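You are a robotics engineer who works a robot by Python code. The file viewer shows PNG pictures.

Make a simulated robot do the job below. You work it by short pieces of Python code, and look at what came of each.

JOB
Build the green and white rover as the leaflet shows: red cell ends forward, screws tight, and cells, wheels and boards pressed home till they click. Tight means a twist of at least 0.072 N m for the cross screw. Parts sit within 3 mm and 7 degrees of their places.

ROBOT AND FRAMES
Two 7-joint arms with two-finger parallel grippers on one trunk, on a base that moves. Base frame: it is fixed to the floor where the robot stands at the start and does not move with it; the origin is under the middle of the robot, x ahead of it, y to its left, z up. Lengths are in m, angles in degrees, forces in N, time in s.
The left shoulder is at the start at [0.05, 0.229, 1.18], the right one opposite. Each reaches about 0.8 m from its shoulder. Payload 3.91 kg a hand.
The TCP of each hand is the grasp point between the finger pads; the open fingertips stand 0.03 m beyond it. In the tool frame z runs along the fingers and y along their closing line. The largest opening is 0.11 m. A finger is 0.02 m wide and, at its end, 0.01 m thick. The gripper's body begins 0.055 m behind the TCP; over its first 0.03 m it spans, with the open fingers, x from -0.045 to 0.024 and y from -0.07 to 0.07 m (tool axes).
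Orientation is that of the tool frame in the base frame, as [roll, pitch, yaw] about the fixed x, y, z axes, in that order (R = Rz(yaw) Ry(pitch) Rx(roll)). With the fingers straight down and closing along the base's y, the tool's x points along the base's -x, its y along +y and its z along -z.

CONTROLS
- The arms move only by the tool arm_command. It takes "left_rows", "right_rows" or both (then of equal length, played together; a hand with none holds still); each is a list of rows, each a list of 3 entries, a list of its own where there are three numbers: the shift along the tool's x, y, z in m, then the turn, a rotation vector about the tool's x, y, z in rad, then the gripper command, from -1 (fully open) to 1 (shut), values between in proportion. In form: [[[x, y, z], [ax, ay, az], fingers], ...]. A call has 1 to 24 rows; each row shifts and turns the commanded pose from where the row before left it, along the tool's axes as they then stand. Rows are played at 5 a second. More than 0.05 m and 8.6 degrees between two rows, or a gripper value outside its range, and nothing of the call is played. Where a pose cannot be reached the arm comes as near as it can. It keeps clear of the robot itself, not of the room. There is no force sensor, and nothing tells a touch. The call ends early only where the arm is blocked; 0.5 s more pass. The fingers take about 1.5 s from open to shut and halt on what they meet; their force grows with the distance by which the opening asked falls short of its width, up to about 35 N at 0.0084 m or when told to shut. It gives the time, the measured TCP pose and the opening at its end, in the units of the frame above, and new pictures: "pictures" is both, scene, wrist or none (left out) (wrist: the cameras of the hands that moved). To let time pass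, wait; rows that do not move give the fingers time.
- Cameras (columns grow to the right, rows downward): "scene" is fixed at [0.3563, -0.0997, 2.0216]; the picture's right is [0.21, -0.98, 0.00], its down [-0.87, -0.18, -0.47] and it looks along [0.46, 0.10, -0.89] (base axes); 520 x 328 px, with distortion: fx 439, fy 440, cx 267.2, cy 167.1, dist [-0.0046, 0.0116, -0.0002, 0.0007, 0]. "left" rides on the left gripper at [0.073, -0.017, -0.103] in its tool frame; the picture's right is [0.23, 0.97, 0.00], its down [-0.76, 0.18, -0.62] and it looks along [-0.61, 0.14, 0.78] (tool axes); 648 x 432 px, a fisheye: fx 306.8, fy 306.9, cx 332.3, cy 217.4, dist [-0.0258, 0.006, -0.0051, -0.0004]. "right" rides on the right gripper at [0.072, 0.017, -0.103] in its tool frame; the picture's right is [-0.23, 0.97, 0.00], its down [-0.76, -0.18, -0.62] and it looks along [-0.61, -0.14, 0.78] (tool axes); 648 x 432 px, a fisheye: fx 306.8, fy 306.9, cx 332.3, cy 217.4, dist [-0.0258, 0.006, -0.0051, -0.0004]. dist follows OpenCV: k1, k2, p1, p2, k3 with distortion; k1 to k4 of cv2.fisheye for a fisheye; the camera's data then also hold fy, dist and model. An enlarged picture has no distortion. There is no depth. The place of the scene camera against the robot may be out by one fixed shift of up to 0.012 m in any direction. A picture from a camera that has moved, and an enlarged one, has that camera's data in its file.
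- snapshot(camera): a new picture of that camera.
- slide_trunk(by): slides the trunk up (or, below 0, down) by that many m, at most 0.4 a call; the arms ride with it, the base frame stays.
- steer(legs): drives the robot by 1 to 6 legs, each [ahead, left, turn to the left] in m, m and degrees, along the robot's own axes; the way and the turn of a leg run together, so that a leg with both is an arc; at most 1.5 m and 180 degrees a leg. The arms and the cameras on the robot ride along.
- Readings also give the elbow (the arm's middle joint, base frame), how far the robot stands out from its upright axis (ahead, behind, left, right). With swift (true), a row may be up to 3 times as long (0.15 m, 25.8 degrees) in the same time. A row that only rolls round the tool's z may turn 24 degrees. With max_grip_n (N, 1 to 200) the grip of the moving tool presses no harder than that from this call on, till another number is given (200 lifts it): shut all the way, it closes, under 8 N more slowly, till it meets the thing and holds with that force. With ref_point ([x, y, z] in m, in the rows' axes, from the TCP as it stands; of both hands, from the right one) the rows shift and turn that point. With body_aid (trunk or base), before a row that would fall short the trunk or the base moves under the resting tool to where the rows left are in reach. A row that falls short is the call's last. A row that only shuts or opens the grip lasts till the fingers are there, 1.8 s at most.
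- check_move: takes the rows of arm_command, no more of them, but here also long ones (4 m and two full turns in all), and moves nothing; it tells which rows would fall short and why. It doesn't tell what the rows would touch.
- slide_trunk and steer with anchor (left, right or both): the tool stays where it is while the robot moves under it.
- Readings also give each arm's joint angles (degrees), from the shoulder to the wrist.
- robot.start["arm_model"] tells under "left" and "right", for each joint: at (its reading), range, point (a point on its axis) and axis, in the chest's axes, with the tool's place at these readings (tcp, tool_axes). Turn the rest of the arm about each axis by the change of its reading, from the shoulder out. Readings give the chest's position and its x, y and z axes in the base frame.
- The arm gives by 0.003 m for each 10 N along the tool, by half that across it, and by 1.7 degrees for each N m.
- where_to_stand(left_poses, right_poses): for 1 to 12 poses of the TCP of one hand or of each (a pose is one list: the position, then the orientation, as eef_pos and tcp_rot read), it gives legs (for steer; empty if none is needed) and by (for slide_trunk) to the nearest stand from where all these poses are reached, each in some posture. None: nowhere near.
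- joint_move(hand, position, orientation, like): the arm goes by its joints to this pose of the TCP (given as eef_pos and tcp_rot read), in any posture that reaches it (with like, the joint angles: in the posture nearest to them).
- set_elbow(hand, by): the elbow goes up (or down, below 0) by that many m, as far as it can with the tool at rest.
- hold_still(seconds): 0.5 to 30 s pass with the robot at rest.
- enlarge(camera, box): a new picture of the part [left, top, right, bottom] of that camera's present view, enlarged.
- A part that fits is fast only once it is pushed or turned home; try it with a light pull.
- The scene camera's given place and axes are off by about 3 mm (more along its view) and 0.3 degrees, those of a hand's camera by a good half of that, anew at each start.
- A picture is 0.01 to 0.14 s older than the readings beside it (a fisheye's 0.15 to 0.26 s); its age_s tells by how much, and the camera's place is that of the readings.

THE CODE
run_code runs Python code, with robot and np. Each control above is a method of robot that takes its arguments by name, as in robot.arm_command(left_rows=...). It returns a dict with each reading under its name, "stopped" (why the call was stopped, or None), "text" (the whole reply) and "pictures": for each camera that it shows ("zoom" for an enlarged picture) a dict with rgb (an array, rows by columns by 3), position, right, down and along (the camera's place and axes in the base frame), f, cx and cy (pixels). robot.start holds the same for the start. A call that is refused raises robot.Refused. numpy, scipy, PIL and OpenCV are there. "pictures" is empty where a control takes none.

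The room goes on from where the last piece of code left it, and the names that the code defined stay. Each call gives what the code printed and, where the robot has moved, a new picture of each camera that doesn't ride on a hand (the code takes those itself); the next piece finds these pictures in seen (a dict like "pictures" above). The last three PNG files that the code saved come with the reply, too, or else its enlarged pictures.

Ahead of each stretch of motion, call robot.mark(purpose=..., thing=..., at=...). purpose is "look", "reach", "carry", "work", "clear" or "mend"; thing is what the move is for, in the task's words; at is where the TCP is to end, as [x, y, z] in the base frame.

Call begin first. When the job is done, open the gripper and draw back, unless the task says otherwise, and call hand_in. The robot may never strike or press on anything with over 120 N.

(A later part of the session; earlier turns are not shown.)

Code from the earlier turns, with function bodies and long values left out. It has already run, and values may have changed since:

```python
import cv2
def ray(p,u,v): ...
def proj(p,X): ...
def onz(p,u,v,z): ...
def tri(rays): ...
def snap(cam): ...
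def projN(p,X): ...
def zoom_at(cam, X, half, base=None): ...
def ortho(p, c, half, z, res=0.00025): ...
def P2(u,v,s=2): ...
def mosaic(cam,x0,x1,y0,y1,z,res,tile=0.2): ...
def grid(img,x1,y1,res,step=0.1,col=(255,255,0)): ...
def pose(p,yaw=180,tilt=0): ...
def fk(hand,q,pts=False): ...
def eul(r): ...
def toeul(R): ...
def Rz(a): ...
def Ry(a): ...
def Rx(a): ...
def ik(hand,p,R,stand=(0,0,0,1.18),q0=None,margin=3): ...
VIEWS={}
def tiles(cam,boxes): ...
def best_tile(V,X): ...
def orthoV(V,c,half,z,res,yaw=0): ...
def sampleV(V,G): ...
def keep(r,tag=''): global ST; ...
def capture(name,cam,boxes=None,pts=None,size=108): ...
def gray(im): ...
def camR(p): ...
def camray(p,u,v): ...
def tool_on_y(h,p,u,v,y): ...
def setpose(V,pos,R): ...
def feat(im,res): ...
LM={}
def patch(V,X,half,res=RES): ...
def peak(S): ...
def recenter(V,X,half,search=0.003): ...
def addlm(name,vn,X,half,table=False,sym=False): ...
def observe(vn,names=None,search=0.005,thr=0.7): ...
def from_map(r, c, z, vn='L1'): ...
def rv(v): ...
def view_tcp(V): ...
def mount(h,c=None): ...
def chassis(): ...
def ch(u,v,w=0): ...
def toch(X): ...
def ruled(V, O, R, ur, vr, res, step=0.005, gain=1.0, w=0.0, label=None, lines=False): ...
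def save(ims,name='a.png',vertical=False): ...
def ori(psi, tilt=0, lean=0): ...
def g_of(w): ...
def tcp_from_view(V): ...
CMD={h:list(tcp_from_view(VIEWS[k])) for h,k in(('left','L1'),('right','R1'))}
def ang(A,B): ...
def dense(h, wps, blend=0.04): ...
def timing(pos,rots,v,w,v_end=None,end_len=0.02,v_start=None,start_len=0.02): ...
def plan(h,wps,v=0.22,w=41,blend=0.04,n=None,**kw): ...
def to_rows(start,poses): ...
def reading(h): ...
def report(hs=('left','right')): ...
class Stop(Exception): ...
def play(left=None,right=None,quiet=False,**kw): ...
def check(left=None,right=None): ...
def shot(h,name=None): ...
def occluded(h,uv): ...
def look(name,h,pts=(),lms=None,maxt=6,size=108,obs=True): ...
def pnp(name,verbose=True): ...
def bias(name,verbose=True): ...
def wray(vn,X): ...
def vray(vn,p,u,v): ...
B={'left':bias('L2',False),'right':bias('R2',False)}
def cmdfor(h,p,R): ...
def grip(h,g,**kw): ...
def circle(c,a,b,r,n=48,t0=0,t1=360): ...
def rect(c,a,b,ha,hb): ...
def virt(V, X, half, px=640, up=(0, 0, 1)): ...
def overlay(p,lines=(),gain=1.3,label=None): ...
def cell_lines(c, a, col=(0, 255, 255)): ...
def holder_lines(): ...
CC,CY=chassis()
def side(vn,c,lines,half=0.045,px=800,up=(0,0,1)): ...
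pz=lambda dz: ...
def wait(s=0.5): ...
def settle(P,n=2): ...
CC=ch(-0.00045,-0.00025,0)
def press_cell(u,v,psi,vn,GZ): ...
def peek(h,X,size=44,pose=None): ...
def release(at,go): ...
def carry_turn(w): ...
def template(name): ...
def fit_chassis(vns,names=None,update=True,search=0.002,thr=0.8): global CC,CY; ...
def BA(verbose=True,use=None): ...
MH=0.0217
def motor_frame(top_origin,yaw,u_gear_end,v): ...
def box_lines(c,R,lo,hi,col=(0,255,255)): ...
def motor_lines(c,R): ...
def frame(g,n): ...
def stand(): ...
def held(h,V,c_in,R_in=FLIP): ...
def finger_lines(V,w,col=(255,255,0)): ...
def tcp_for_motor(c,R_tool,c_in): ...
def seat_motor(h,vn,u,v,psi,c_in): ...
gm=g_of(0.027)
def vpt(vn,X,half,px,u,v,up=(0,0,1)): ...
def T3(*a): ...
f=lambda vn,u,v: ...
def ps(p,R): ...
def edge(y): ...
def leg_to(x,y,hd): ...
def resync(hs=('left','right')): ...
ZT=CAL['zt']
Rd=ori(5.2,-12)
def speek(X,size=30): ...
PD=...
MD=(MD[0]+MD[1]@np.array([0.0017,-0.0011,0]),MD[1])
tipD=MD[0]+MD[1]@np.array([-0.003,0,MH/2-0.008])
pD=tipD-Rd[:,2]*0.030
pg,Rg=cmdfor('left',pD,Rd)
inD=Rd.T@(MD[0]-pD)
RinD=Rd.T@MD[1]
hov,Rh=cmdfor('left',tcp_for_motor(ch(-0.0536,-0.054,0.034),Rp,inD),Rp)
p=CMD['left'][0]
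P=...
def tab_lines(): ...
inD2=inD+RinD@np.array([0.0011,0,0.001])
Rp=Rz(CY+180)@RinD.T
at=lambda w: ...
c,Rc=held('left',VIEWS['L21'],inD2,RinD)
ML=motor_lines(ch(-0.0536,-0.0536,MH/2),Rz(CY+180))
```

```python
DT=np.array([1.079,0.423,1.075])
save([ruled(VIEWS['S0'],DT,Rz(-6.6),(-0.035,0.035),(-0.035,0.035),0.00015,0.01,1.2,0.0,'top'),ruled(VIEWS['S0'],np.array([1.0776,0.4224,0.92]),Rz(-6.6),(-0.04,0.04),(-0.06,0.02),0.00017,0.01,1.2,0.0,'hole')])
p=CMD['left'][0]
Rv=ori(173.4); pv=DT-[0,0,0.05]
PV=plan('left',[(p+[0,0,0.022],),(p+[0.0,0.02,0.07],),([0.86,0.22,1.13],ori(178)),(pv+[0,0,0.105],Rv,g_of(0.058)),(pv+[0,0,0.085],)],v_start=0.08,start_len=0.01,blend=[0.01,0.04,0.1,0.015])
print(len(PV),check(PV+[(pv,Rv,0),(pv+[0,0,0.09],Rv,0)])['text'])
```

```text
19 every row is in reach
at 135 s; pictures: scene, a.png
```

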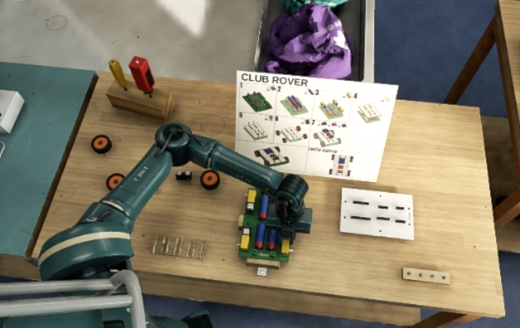

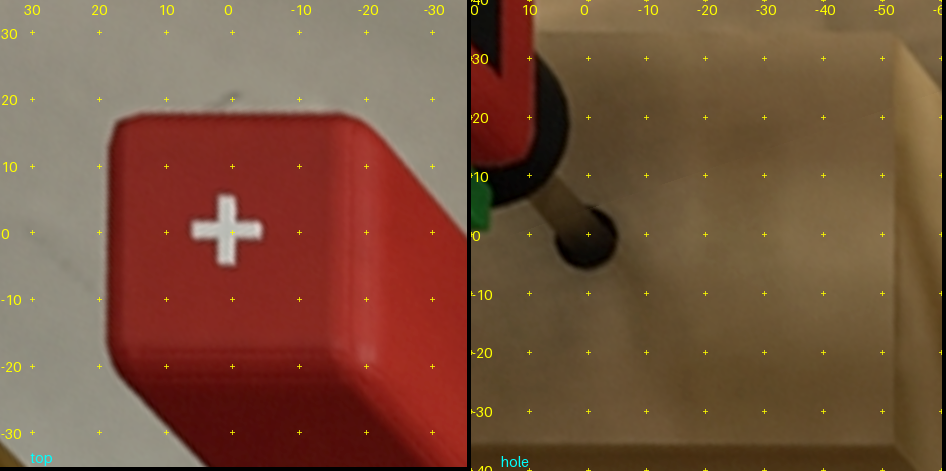

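```python
robot.mark(purpose='clear',thing='motor',at=(p+[0,0,0.05]).tolist())
grip('left',gm,quiet=True)
DT=DT+Rz(-6.6)@np.array([0.0003,0.0009,0]); pv=DT-[0,0,0.05]
PV=plan('left',[(p+[0,0,0.022],),(p+[0.0,0.02,0.07],),([0.86,0.22,1.13],ori(178)),(pv+[0,0,0.11],Rv,g_of(0.058)),(pv+[0,0,0.088],)],v_start=0.08,start_len=0.01,blend=[0.01,0.04,0.1,0.015])
robot.mark(purpose='reach',thing='screwdriver',at=pv.tolist())
play(settle(PV)); print(ST['chest position'])
look('L22','left',[DT,[1.078,0.423,0.93]],maxt=3); pnp('L22')
save([ruled(VIEWS['L22'],DT,Rz(-6.6),(-0.035,0.035),(-0.035,0.035),0.00015,0.01,1.2,0.0,'top'),VIEWS['L22']['base']['rgb']])
VIEWS['tmp2']=speek(ch(0,0,0.015),80)
save([ruled(VIEWS['tmp2'],CC,Rz(CY),(-0.11,0.11),(-0.085,0.085),0.00025,0.02,1.2,0.02,'chassis')],'b.png')
```

```text
left t 140.7 pos [1.081  0.4239 1.1151] err mm [1.6 0.  2.1] rot err [ 0.03  0.3  -0.1 ] w 0.0574 q [56.9, 89.0, -22.3, 44.4, -116.4, 113.1, 0.8]
[0.3075, 0.216, 1.188]
L22 seen {'ring': (0.95, [0.9, 0.1]), 'w2': (0.75, [-0.7, -1.2])}
L22 n 2 dn [-0.69 -0.02  0.04] [-0.    0.02 -0.02] err {'ring': 0.1, 'w2': 1.52}
L22 tcp [1.0795 0.4241 1.1153] bias mm [0.13 0.26 2.34] deg [-0.03  0.24 -0.1 ]
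at 141 s; pictures: scene, a.png, b.png
```

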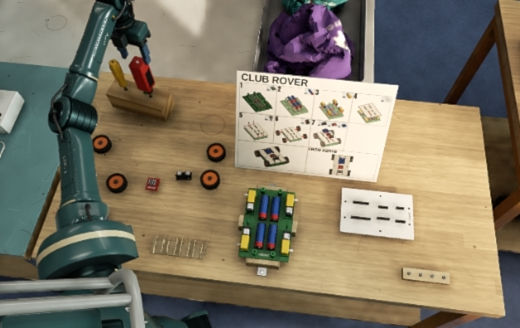

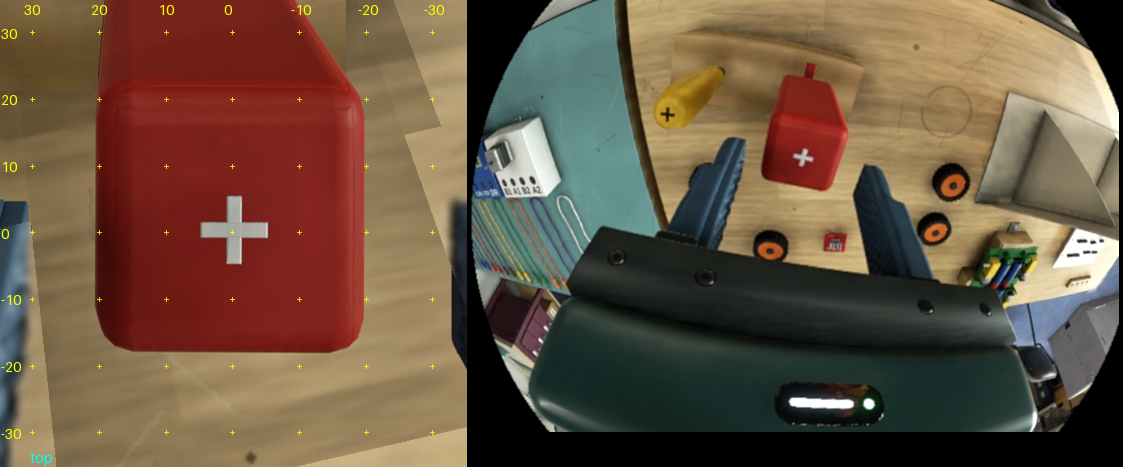

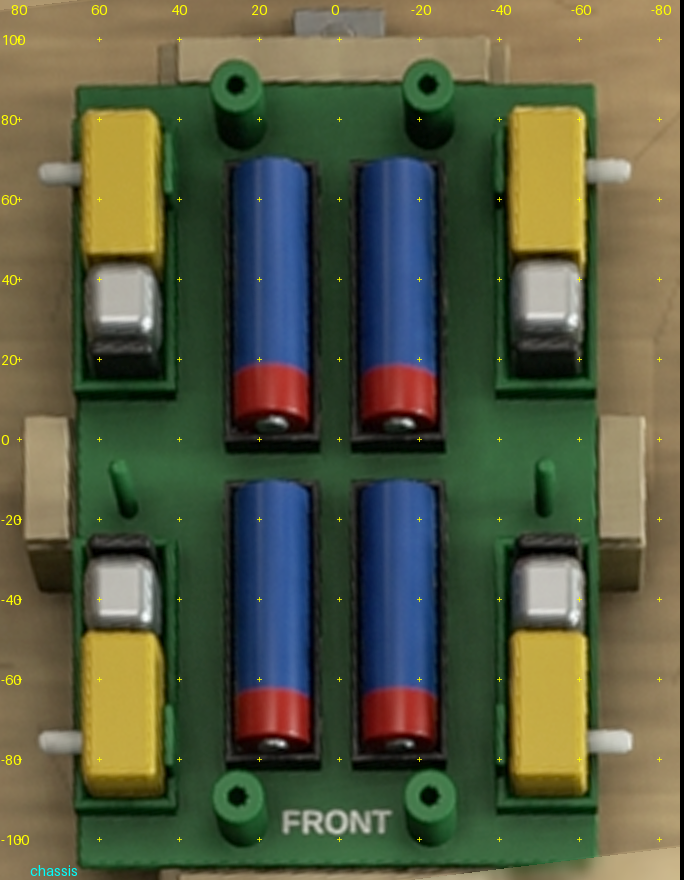

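```python
LM['w2']['obs'].pop('L22',None)
B['left']=bias('L22',False)
pg,Rg=cmdfor('left',pv+[-0.0003,0,0],Rv)
play(settle(plan('left',[(pg,Rg)],v=0.12,v_end=0.06,end_len=0.01),1)); grip('left',1.0,max_grip_n=200)
wait(); DRV_GRASP=(CMD['left'][0].copy(),CMD['left'][1].copy(),reading('left'))
VIEWS['Sd0']=speek([[1.078,0.423,0.94],[1.078,0.423,1.02]],40)
robot.mark(purpose='carry',thing='screwdriver',at=(pg+[0,0,0.085]).tolist())
play(settle(plan('left',[(pg+[0,0,0.085],)],v=0.08)))
VIEWS['Sd1']=speek([[1.078,0.423,0.95],[1.078,0.423,1.02]],40)
look('L23','left',[[1.078,0.423,0.96]],maxt=1); pnp('L23')
X=np.array([1.078,0.423,0.98])
save([side('Sd0',X,[],0.07,520),side('Sd1',X,[],0.07,520),side('L23',[1.078,0.423,0.96],[],0.05,520,up=(-1,0,0))])
```

```text
left t 142.3 pos [1.0786 0.423  1.0245] err mm [-0.4 -0.6  1.8] rot err [ 0.16  0.12 -0.1 ] w 0.0574 q [45.9, 98.6, -52.7, 51.7, -81.4, 88.4, 6.3]
left t 143.4 pos [1.079  0.423  1.0245] err mm [ 0.  -0.6  1.8] rot err [ 0.06  0.13 -0.1 ] w 0.0418 q [45.9, 98.5, -52.6, 51.5, -81.4, 88.5, 6.1]
left t 145.8 pos [1.0811 0.4238 1.1081] err mm [2.1 0.2 0.4] rot err [ 0.07  0.23 -0.1 ] w 0.0418 q [46.1, 89.3, -11.7, 44.8, -116.2, 112.9, 0.9]
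L23 seen {'ring': (0.94, [0.1, 0.3]), 'w2': (0.76, [-1.5, -0.8])}
L23 n 2 dn [-0.03 -0.25 -0.01] [-0.01 -0.   -0.  ] err {'ring': 0.05, 'w2': 1.42}
L23 tcp [1.08   0.424  1.1079] bias mm [1.06 0.44 0.22] deg [ 0.01  0.08 -0.16]
at 146 s; pictures: scene, a.png
```

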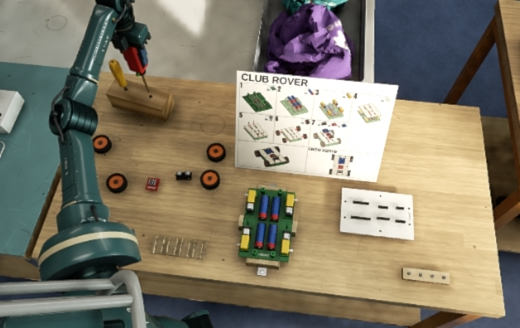

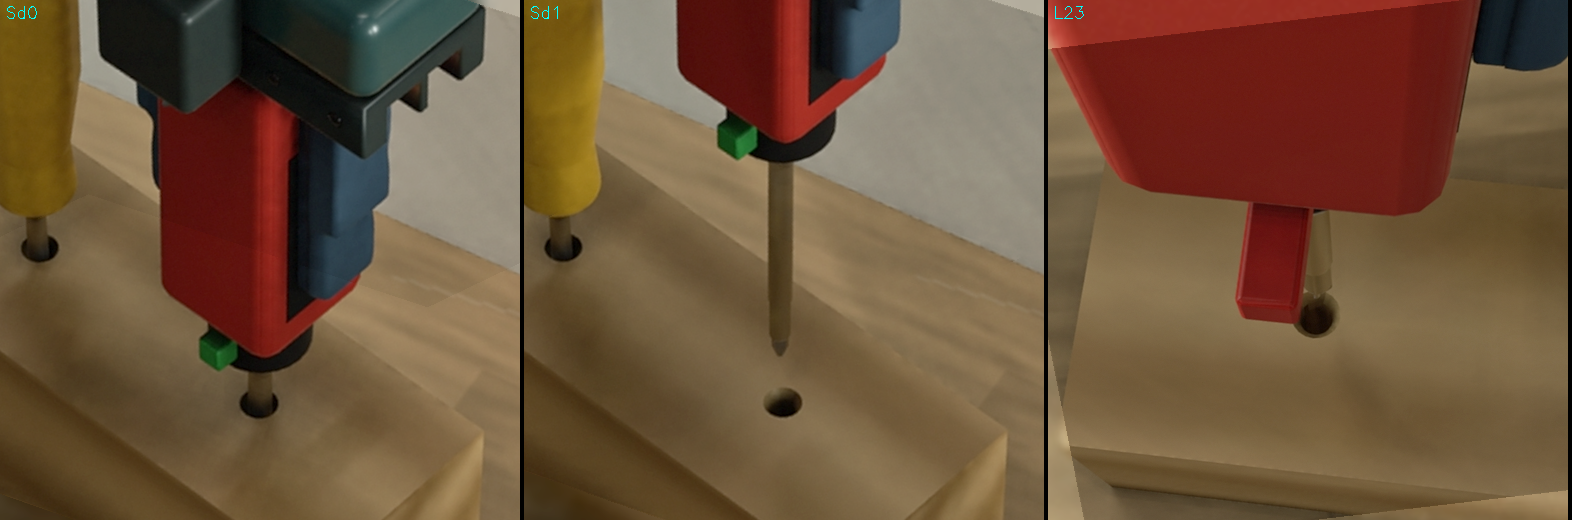

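```python
LM['w2']['obs'].pop('L23',None)
Xt=np.array([1.078,0.423,0.94])
save([side('Sd1',Xt,[],0.025,500),side('L23',Xt,[],0.025,500,up=(-1,0,0))])
p=CMD['left'][0]
wl=np.array([0.76,0.21,1.13])
P=plan('left',[(p+[-0.02,-0.01,0.012],),(wl,ori(165))],v_start=0.1,start_len=0.01,blend=0.015)
print(check(P)['text'])
robot.mark(purpose='carry',thing='screwdriver',at=wl.tolist())
play(P)
MAIN=(0.333,-0.05,5.0)
r=keep(robot.steer(legs=[leg_to(*MAIN)],anchor='left'),'steer'); print(r['text']); resync()
```

```text
every row is in reach
left t 148.4 pos [0.7616 0.2117 1.1315] err mm [1.6 1.7 1.5] rot err [-0.05  0.22  0.2 ] w 0.0418 q [50.8, 109.8, -25.3, 132.0, -62.0, 100.9, 75.1]
t: 150.3
left_eef_pos: [0.7599, 0.2121, 1.1317]
left_tcp_rot: [-180.0, 0.2, -14.8]
left_width: 0.0418
left_joint angles: [42.5, 95.8, -13.4, 127.8, -67.5, 109.9, 74.7]
left_elbow: [0.733, 0.4908, 1.2135]
right_eef_pos: [0.3636, -0.2, 1.072]
right_tcp_rot: [179.8, 0.0, 129.0]
right_width: 0.03
right_joint angles: [84.1, 52.4, -65.7, 127.4, -80.5, 107.5, -103.9]
right_elbow: [0.0937, -0.3036, 1.1675]
trunk travel left (down, up): [-0.4, 0.103]
robot x, y, heading: [0.2949, 0.1851, -50.6]
stands out: [0.388, 0.295, 0.604, 0.53]
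chest position: [0.2947, 0.1864, 1.1806]
chest axes: [[0.6338, -0.7735, -0.0002], [0.7735, 0.6338, -0.0004], [0.0005, 0.0001, 1.0]]
cut short: leg 1
at 150 s; pictures: scene, a.png
```

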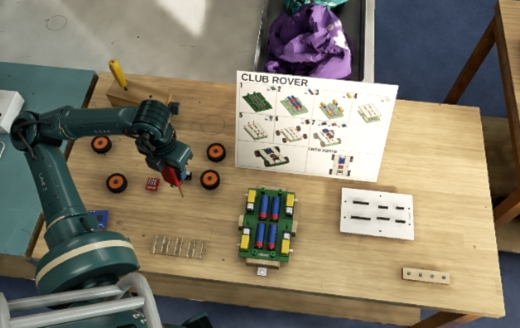

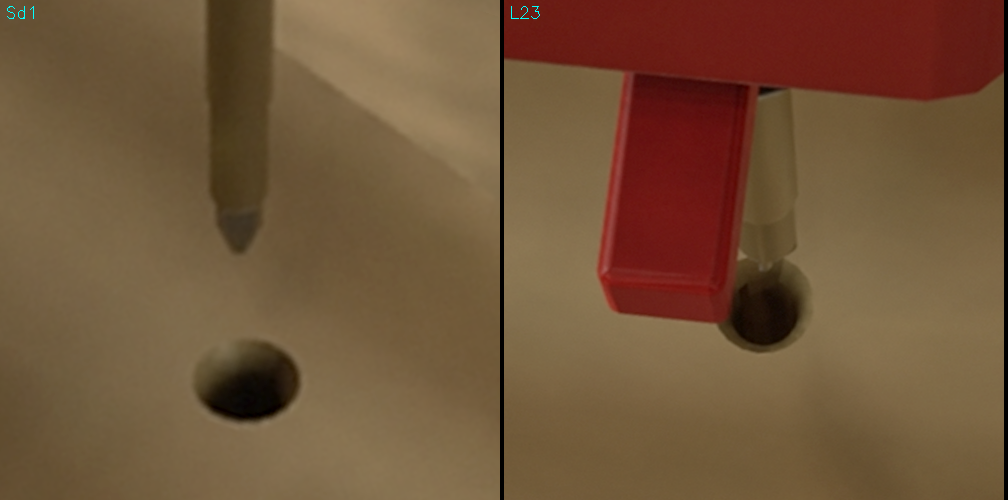

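```python
print(r['stopped'])
robot.mark(purpose='carry',thing='screwdriver',at=[0.573,0.349,1.132])
r=keep(robot.steer(legs=[leg_to(*MAIN)]),'steer'); print(r['text']); resync()
look('R24','right',[[0.855,-0.26,0.867],[0.86,-0.36,0.867],[0.72,-0.43,0.87]],maxt=3); pnp('R24')
save([VIEWS['R24']['base']['rgb'],shot('left')['rgb']])
```

```text
None
t: 153.2
left_eef_pos: [0.5825, 0.3415, 1.1313]
left_tcp_rot: [-180.0, 0.1, 39.3]
left_width: 0.0418
left_joint angles: [42.5, 95.8, -13.4, 127.8, -67.5, 109.8, 74.7]
left_elbow: [0.3415, 0.4872, 1.2135]
right_eef_pos: [0.685, -0.2223, 1.0715]
right_tcp_rot: [179.8, -0.1, -176.7]
right_width: 0.03
right_joint angles: [84.1, 52.4, -65.7, 127.4, -80.5, 107.5, -103.9]
right_elbow: [0.6131, -0.4992, 1.1659]
trunk travel left (down, up): [-0.4, 0.103]
robot x, y, heading: [0.3278, -0.0526, 3.5]
stands out: [0.388, 0.295, 0.604, 0.53]
chest position: [0.3313, -0.051, 1.1796]
chest axes: [[0.998, 0.0625, -0.0002], [-0.0625, 0.998, -0.0004], [0.0002, 0.0004, 1.0]]
R24 seen {'k1': (0.99, [-0.1, -1.4]), 'd1': (0.97, [-0.7, -1.1]), 'd2': (0.95, [-0.7, -1.1]), 'd6': (0.94, [-0.9, -0.9])}
R24 n 4 dn [0.34 0.9  0.39] [ 0.01 -0.01  0.05] err {'k1': 0.04, 'd1': 0.05, 'd2': 0.04, 'd6': 0.08}
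R24 tcp [ 0.6853 -0.2207  1.0714] bias mm [ 0.31  1.56 -0.11] deg [ 0.05 -0.   -0.06]
at 153 s; pictures: scene, a.png
```

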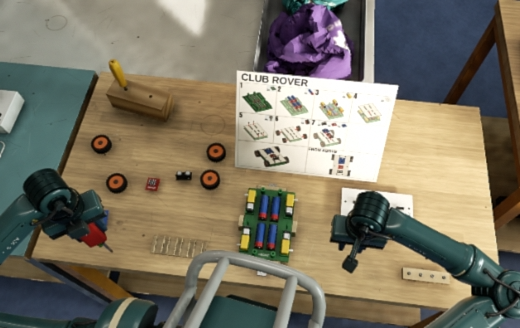

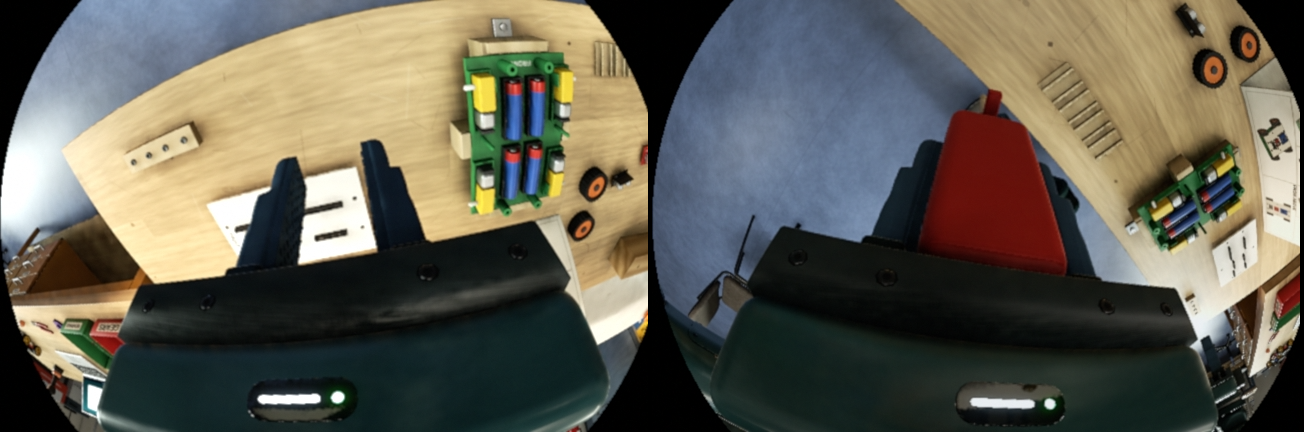

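```python
def fit2d(A,Bw):
    A=np.array(A)[:,:2];Bw=np.array(Bw); a=A-A.mean(0); b=Bw[:,:2]-Bw[:,:2].mean(0)
    th=np.degrees(np.arctan2((a[:,0]*b[:,1]-a[:,1]*b[:,0]).sum(),(a*b).sum())); c=Bw.mean(0)-Rz(th)@np.r_[A.mean(0),0]; return c,th
DK,DY=fit2d([(0.0891,-0.024),(0.0891,0.024),(-0.0891,-0.024),(-0.0891,0.024)],[LM[k]['X'] for k in('d1','d2','d5','d6')]); print(DK,DY)
DL={k:Rz(DY).T@(LM[k]['X']-DK) for k in('d1','d2','d3','d4','d5','d6')}; print(DL)
save([ruled(VIEWS[k],DK,Rz(DY),(-0.105,0.105),(-0.04,0.04),0.0002,0.01,0.9,0.008,k) for k in('S0','L1','R10','R1')])
```

```text
[ 0.8612 -0.3042  0.8676] 95.15724102379986
{'d1': array([ 0.089 , -0.0239,  0.    ]), 'd2': array([0.0892, 0.0239, 0.    ]), 'd3': array([-0.009 , -0.0528, -0.0001]), 'd4': array([-0.0086,  0.0529,  0.    ]), 'd5': array([-0.0891, -0.024 , -0.    ]), 'd6': array([-0.0891,  0.0239, -0.    ])}
at 153 s; pictures: a.png
```

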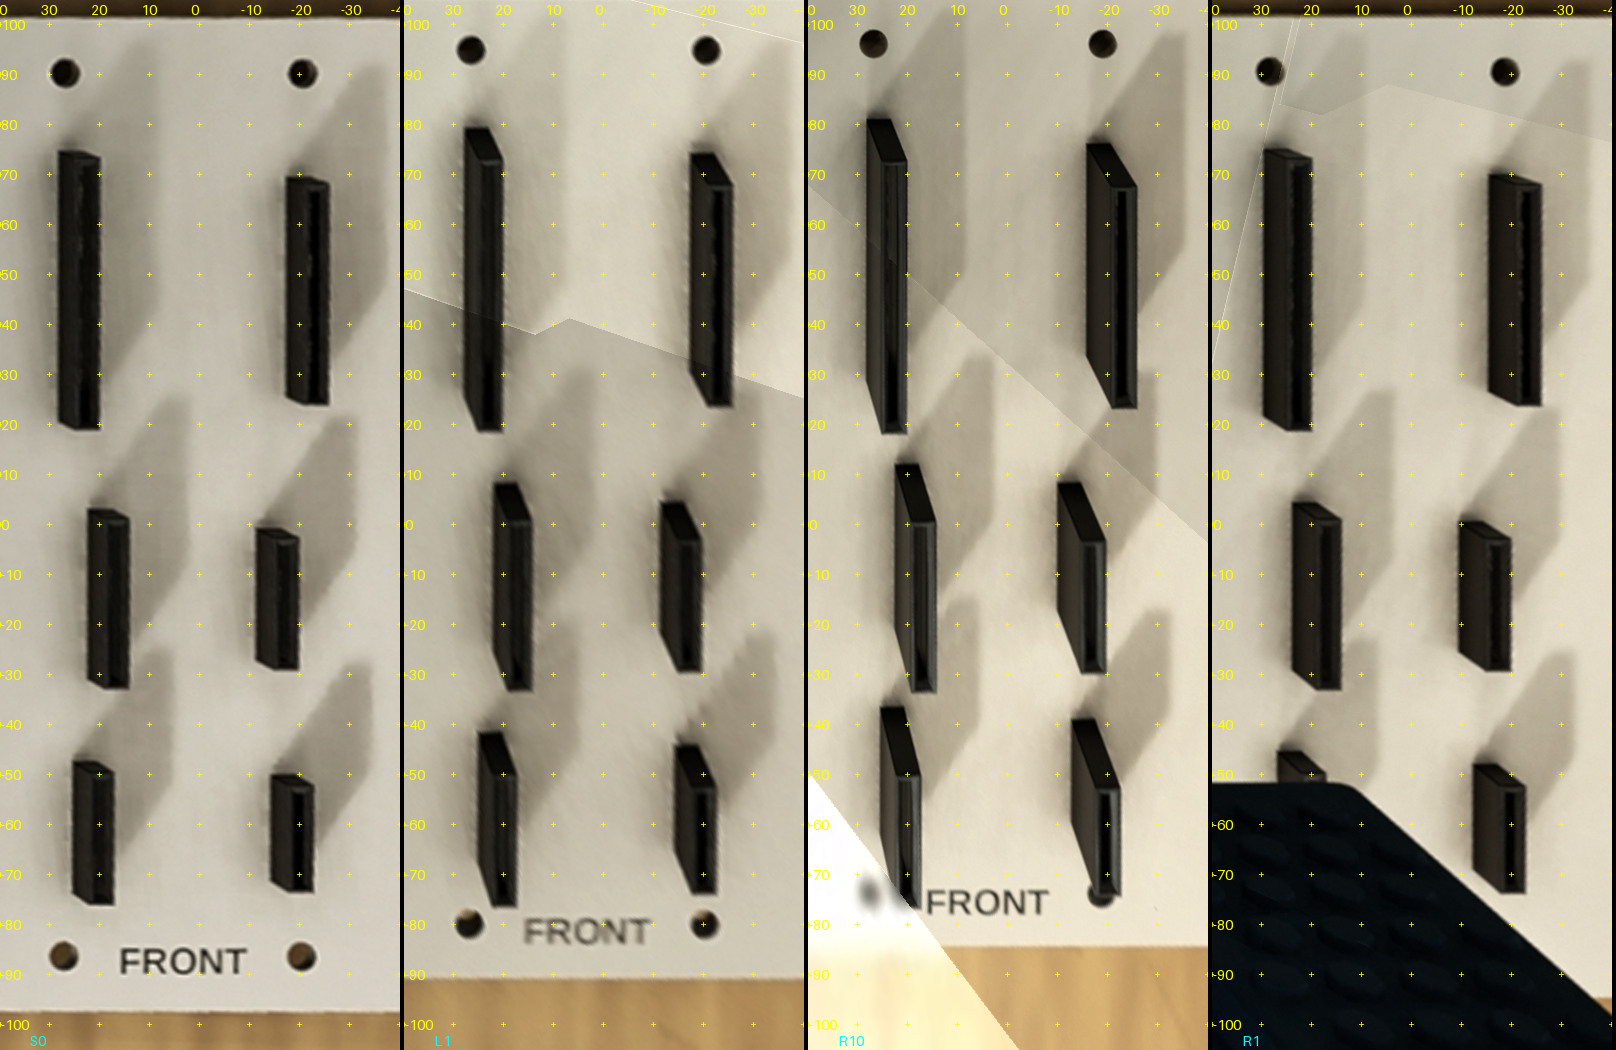

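```python
look('R24b','right',[ch(-0.089,0,0.015),ch(0.089,0,0.022),ch(-0.01,-0.053,0.02),ch(-0.01,0.053,0.02)],maxt=2,size=90); pnp('R24b',False)
fit_chassis(['R24b']); 
def dk(u,v,w=0): return DK+Rz(DY)@np.array([u,v,w])
Rk=ori(DY-180); pk=dk(-0.0125,0,0.031)
B['right']=bias('R24',False)
pg,Rg=cmdfor('right',pk,Rk)
P=settle(plan('right',[(pg+[0,0,0.07],Rg,g_of(0.05)),(pg+[0,0,0.02],)],v_end=0.08,end_len=0.01,blend=0.04))
print(check(None,P)['text'])
robot.mark(purpose='reach',thing='deck',at=pg.tolist())
play(right=P)
look('R25','right',[dk(0.03,0,0.005)],maxt=4); pnp('R25')
p,R=tcp_from_view(VIEWS['R25']); print(Rz(DY).T@(p-DK))
def pin_lines(): return [(np.array([ch(-0.0089,s*0.0529,0),ch(-0.0089,s*0.0529,0.03)]),(255,0,255)) for s in(1,-1)]
save([side('R24b',ch(-0.01,-0.053,0.02),pin_lines(),0.025,400),side('R24b',ch(-0.01,0.053,0.02),pin_lines(),0.025,400),VIEWS['R25']['base']['rgb']])
```

```text
R24b seen {'k1': (1.0, [-0.0, -1.1]), 'd1': (0.96, [-0.6, -1.1]), 'd2': (0.94, [-0.7, -1.0]), 'd6': (0.94, [-0.9, -0.8])}
chassis marks {'R24bpFL': (0.97, [-0.94, 1.25]), 'R24bpFR': (0.97, [-0.88, 1.33]), 'R24bpRL': (0.96, [-1.1, 1.72]), 'R24bpRR': (0.96, [-1.01, 1.78]), 'R24bfront': (0.81, [-0.97, 1.47])}
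chassis [ 0.761  -0.0129  0.8882] 5.058
every row is in reach
right t 156.8 pos [ 0.8626 -0.3178  0.9183] err mm [ 0.6  0.4 -0.4] rot err [ 0.14  0.1  -0.02] w 0.0495 q [74.9, 50.1, -80.7, 85.7, -99.3, 87.1, -56.6]
R25 seen {'d3': (0.94, [-0.3, 0.6]), 'd4': (0.94, [0.6, 0.3]), 'd5': (0.94, [0.1, 0.2]), 'd6': (0.91, [0.1, 0.2])}
R25 n 4 dn [-0.11 -0.07  0.25] [0.01 0.   0.  ] err {'d3': 0.45, 'd4': 0.35, 'd5': 0.04, 'd6': 0.04}
R25 tcp [ 0.8622 -0.317   0.9186] bias mm [ 0.25  1.21 -0.11] deg [ 0.12  0.12 -0.01]
[-0.0128  0.0001  0.051 ]
at 157 s; pictures: scene, a.png
```

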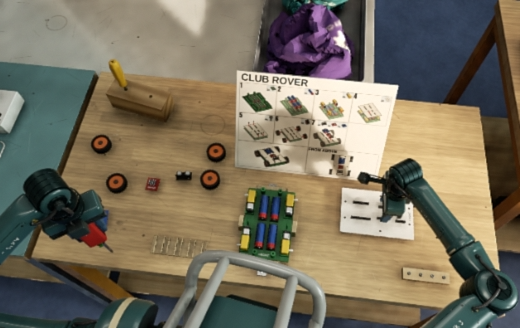

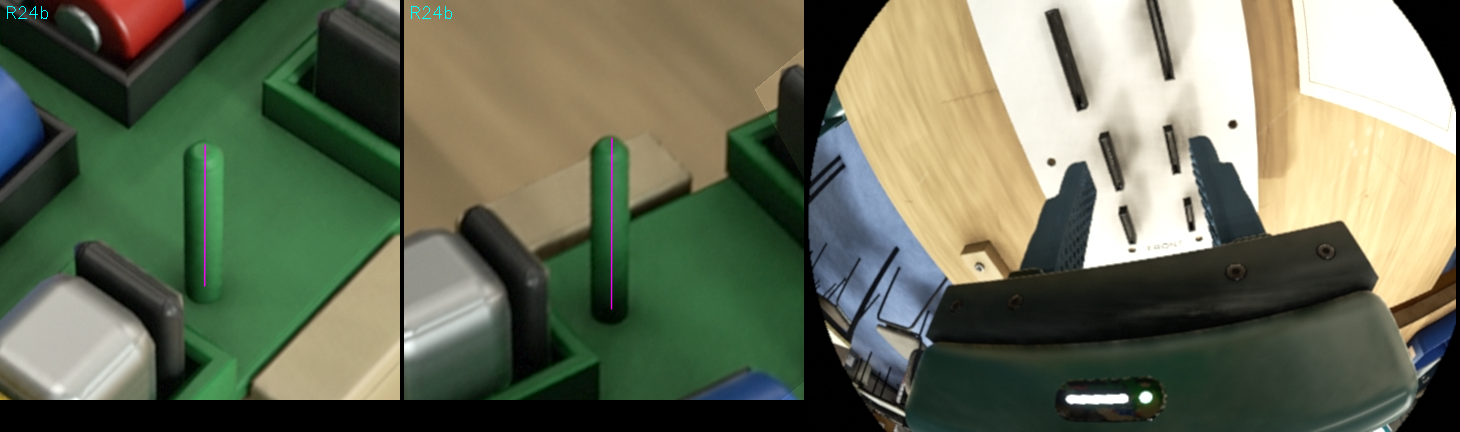

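```python
B['right']=bias('R25',False)
pg,Rg=cmdfor('right',pk,Rk)
play(right=settle(plan('right',[(pg,Rg)],v=0.05),1)); grip('right',1.0,max_grip_n=30)
look('R26','right',[dk(0.03,0,0.005)],lms=['d3','d4','d5','d6','d1','d2'],maxt=4); pnp('R26')
p,R=tcp_from_view(VIEWS['R26']); inK=R.T@(DK-p); RinK=R.T@Rz(DY); print(inK,toeul(RinK))
for k in DL: LM[k]['live']=False
DTM={k:template(k) for k in DL}
Rp=Rz(CY)@RinK.T
B['right']=(np.array([0.0003,0.001,0.0]),B['right'][1])
hov,Rh=cmdfor('right',ch(0,0,0.037)-Rp@inK,Rp)
p=CMD['right'][0]
P=settle(plan('right',[(p+[-0.002,0,0.035],),(p+[-0.05,0.02,0.09],ori(DY-195)),(hov+[0,-0.05,0.035],ori(-165)),(hov+[0,0,0.025],Rh),(hov,)],v_start=0.07,start_len=0.015,v_end=0.06,end_len=0.01,blend=[0.015,0.04,0.02,0.012]))
print(len(P),check(None,P)['text'])
robot.mark(purpose='carry',thing='deck',at=hov.tolist())
play(right=P)
look('R27','right',[ch(0.089,0.024,0.037),ch(0.089,-0.024,0.037),ch(-0.009,0.053,0.037),ch(-0.009,-0.053,0.037),ch(-0.089,0,0.037)],maxt=3); pnp('R27')
save([VIEWS['R27']['base']['rgb']])
```

```text
right t 157.7 pos [ 0.8625 -0.3183  0.8983] err mm [ 0.5 -0.5 -0.4] rot err [0.21 0.23 0.03] w 0.0495 q [73.0, 49.5, -81.3, 84.5, -100.4, 84.8, -57.0]
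right t 158.7 pos [ 0.8623 -0.3174  0.8983] err mm [ 0.3  0.4 -0.4] rot err [0.11 0.22 0.13] w 0.0385 q [73.0, 49.6, -81.3, 84.7, -100.4, 84.7, -56.9]
R26 seen {'d3': (0.93, [-0.3, 1.0]), 'd4': (0.93, [0.3, 0.4])}
R26 n 2 dn [-0.12 -0.25  0.44] [-0.   -0.   -0.01] err {'d3': 0.55, 'd4': 0.04}
R26 tcp [ 0.8622 -0.3171  0.8989] bias mm [0.19 0.76 0.22] deg [0.18 0.24 0.06]
[0.0129 0.0002 0.0313] [179.8829  -0.0665   0.074 ]
19 every row is in reach
right t 162.6 pos [ 0.7478 -0.0142  0.9585] err mm [0.  0.7 2. ] rot err [0.31 0.1  0.26] w 0.0385 q [77.6, 13.3, -81.6, 95.6, -101.6, 96.2, 78.9]
R27 seen {'k2': (0.99, [0.5, 1.3]), 'sc1': (0.97, [0.8, 1.2])}
R27 n 2 dn [-0.74 -0.42 -0.35] [-0.02  0.01  0.03] err {'k2': 0.05, 'sc1': 0.11}
R27 tcp [ 0.7476 -0.0148  0.9571] bias mm [-0.14  0.12  0.54] deg [0.27 0.09 0.26]
at 163 s; pictures: scene, a.png
```

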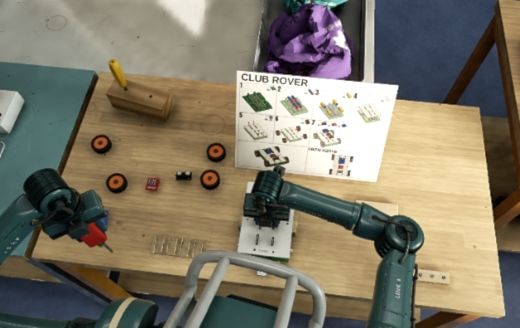

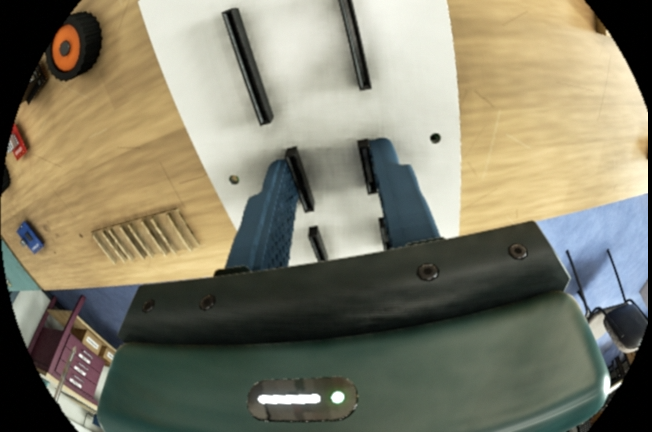

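```python
DH={'d1':(0.0891,-0.024),'d2':(0.0891,0.024),'d3':(-0.0089,-0.0529),'d4':(-0.0089,0.0529),'d5':(-0.0891,-0.024),'d6':(-0.0891,0.024)}
def dark_center(V,X,rad=0.0029,search=0.003,res=0.0001):
    # centre of a dark round hole in a light plane
    half=rad+search+0.002
    im=orthoV(V,X,half,X[2],res).astype(np.float32); g=im.min(2)
    n=int((rad+0.0015)/res); yy,xx=np.mgrid[-n:n+1,-n:n+1]; T=cv2.GaussianBlur((np.hypot(xx,yy)>rad/res).astype(np.float32),(0,0),2)
    hi=np.percentile(g,75); g=np.clip(g,0.6*hi,hi)
    S=cv2.matchTemplate(g,T,cv2.TM_CCOEFF_NORMED); sc,i,j=peak(S); c=(S.shape[0]-1)/2
    return np.array(X)+np.array([-(i-c)*res,-(j-c)*res,0]),sc
p,R=tcp_from_view(VIEWS['R27']); c=p+R@inK; Rc=R@RinK; print('deck in chassis',toch(c),toeul(Rz(CY).T@Rc))
VIEWS['Sk']=speek([ch(-0.05,0,0.037),ch(0.05,0,0.037)],60)
for vn in('R27','Sk'):
    for k,(u,v) in DH.items():
        X=c+Rc@np.array([u,v,0]); Y,sc=dark_center(VIEWS[vn],X)
        if sc>0.8: print(vn,k,round(sc,2),np.round((toch(Y)[:2]-[u,v])*1000,2))
VIEWS['tmp']=peek('left',ch(-0.009,0.053,0.03),36)
save([side('tmp',ch(-0.009,0.053,0.03),pin_lines(),0.04,600),side('R27',ch(-0.009,0.053,0.037),pin_lines(),0.012,400),side('R27',ch(-0.009,-0.053,0.037),pin_lines(),0.012,400)])
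```

```text
deck in chassis [-0.0005 -0.0007  0.0375] [ 0.1465 -0.0454  0.2691]
R27 d3 0.96 [-0.13 -0.86]
R27 d4 0.96 [-0.57 -0.51]
Sk d3 0.97 [-0.4   0.05]
Sk d4 0.93 [-0.84  0.13]
Sk d5 0.97 [-0.13 -0.18]
Sk d6 0.97 [-0.33 -0.25]
at 163 s; pictures: a.png
```

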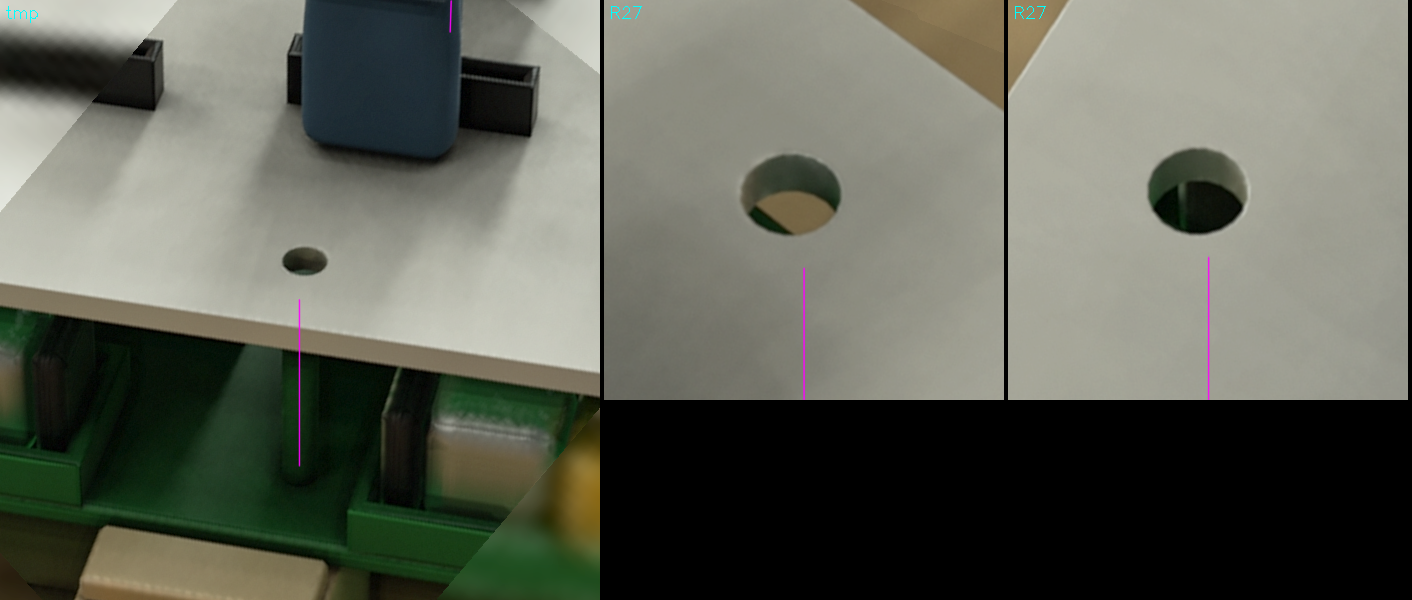

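```python
B['right']=bias('R27',False)
at=lambda w: cmdfor('right',ch(0,-0.0002,w)-Rp@inK,Rp)
robot.mark(purpose='carry',thing='deck',at=at(0.025)[0].tolist())
play(right=settle(plan('right',[at(0.034),at(0.024)],v=0.02,blend=0.002)))
VIEWS['tmp']=peek('left',ch(-0.009,0.053,0.025),36); VIEWS['tmp2']=peek('right',[ch(-0.009,0.053,0.025),ch(-0.009,-0.053,0.025)],40)
p,R=tcp_from_view(VIEWS['tmp2']); c=p+R@inK; print(toch(c))
save([side('tmp',ch(-0.009,0.053,0.025),pin_lines(),0.04,600),side('tmp2',ch(-0.009,0.053,0.025),[],0.012,400),side('tmp2',ch(-0.009,-0.053,0.025),[],0.012,400)])
```

```text
right t 164.1 pos [ 0.7473 -0.0138  0.9451] err mm [-0.9  0.4  2.1] rot err [ 0.17 -0.06  0.03] w 0.0385 q [76.7, 13.0, -82.6, 94.9, -102.8, 95.3, 79.1]
[0.0007 0.0005 0.0252]
at 164 s; pictures: scene, a.png
```

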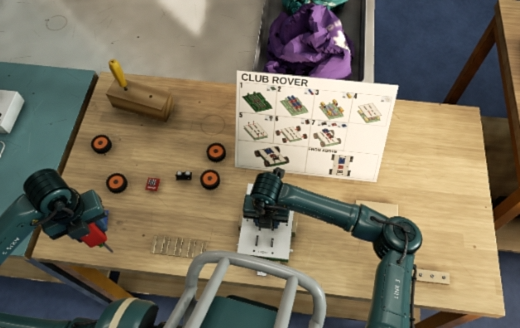

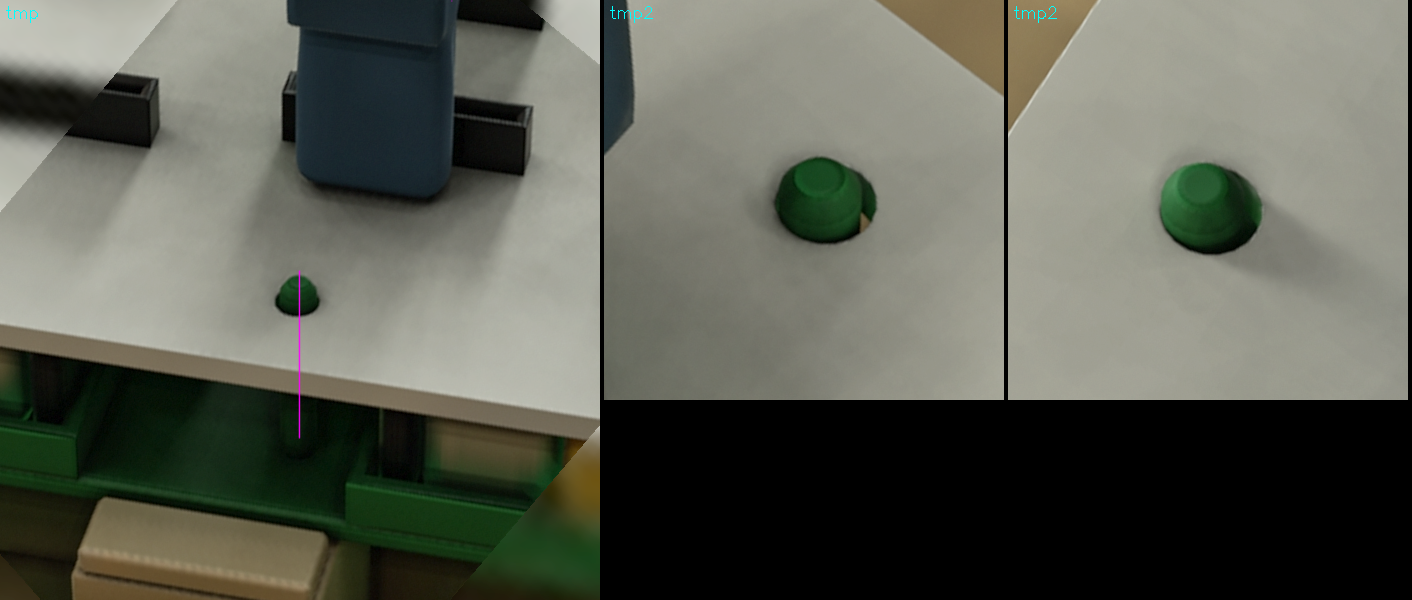

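```python
SH=np.array([0.72,-0.448,0.868])
save([ruled(VIEWS[k],SH,Rz(5),(-0.025,0.025),(-0.07,0.07),0.00012,0.01,1.1,0.0,k) for k in('S0','R24','R2','R1')],'a.png',True)
VIEWS['tmp']=peek('right',[SH+[0,0.04,0]],30)
save([side(k,SH+[-0.004,0.045,0],[],0.025,500) for k in('L8','R24','R25')],'b.png')
```

```text
at 164 s; pictures: a.png, b.png
```

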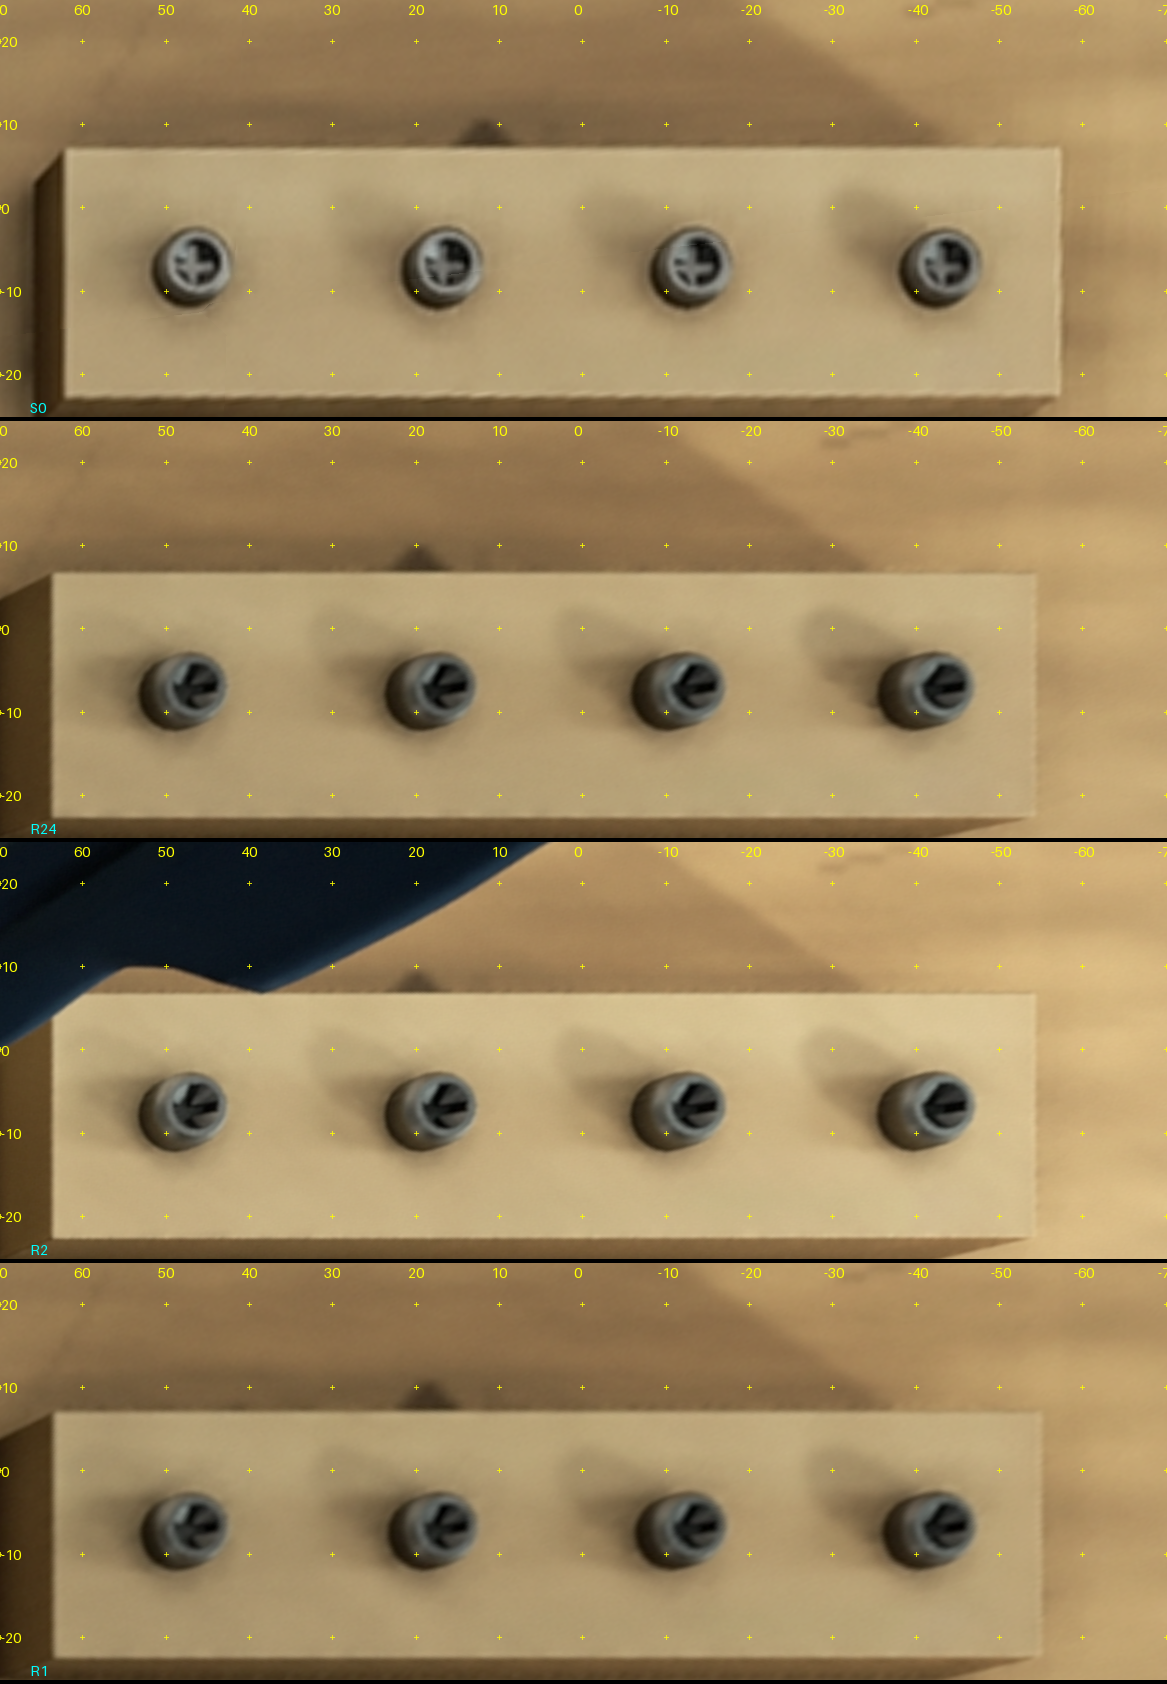

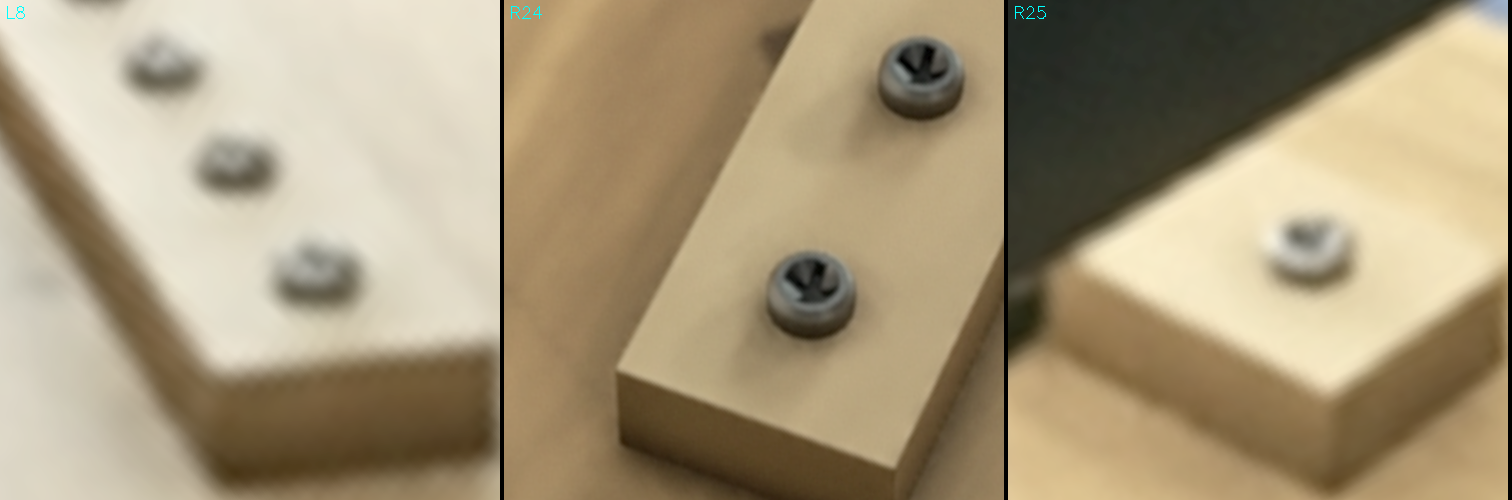

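```python
SCR=[SH+Rz(5)@np.array([-0.0067,v,0.0003]) for v in(0.0463,0.0163,-0.0137,-0.0437)]
p=CMD['right'][0]; R=CMD['right'][1]
robot.mark(purpose='clear',thing='deck',at=(p+[0,0,0.04]).tolist())
play(right=[(p+[0,0,0.001],R,1.0),(p+[0,0,0.001],R,g_of(0.048))],quiet=True)
Rs=ori(CY-180); gs=g_of(0.017)
B['right']=(np.array([0.0003,0.0008,0.0]),rv(np.radians([0.15,0.1,0.1])))
pg,Rg=cmdfor('right',SCR[0]+[0,0,0.026],Rs)
P=settle(plan('right',[(p+[0,0,0.02],),(p+[0,-0.03,0.045],),(pg+[0,0.02,0.07],Rg,gs),(pg+[0,0,0.014],)],v_start=0.08,start_len=0.01,v_end=0.07,end_len=0.01,blend=[0.01,0.03,0.05]))
print(check(None,P)['text'])
robot.mark(purpose='reach',thing='screw',at=pg.tolist())
play(right=P)
look('R28','right',[SCR[0],SCR[2]],maxt=2); pnp('R28')
save([ruled(VIEWS['R28'],SH,Rz(5),(-0.025,0.015),(-0.055,0.07),0.0001,0.005,1.1,0.0003,'R28')])
VIEWS['Sk']=speek([ch(-0.05,0,0.025),ch(0.05,0,0.025)],60)
for k,(u,v) in DH.items():
    Y,sc=dark_center(VIEWS['Sk'],ch(u,v,0.025)); print(k,round(sc,2),np.round((toch(Y)[:2]-[u,v])*1000,2))
```

```text
every row is in reach
right t 168.2 pos [ 0.7065 -0.4032  0.9073] err mm [-2.5  0.1 -1. ] rot err [0.12 0.5  0.04] w 0.0173 q [62.4, 82.3, -76.7, 118.6, -99.9, 79.6, 35.4]
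R28 seen {}
R28 n 0 dn [0. 0. 0.] [0. 0. 0.] err {}
R28 tcp [ 0.7071 -0.4025  0.9069] bias mm [-1.85  0.71 -1.37] deg [ 0.11  0.39 -0.04]
d1 0.97 [0.17 0.38]
d2 0.97 [0.1  0.35]
d3 0.93 [0.27 0.28]
d4 0.92 [0.19 0.46]
d5 0.96 [0.62 0.39]
d6 0.96 [0.57 0.38]
at 168 s; pictures: scene, a.png
```

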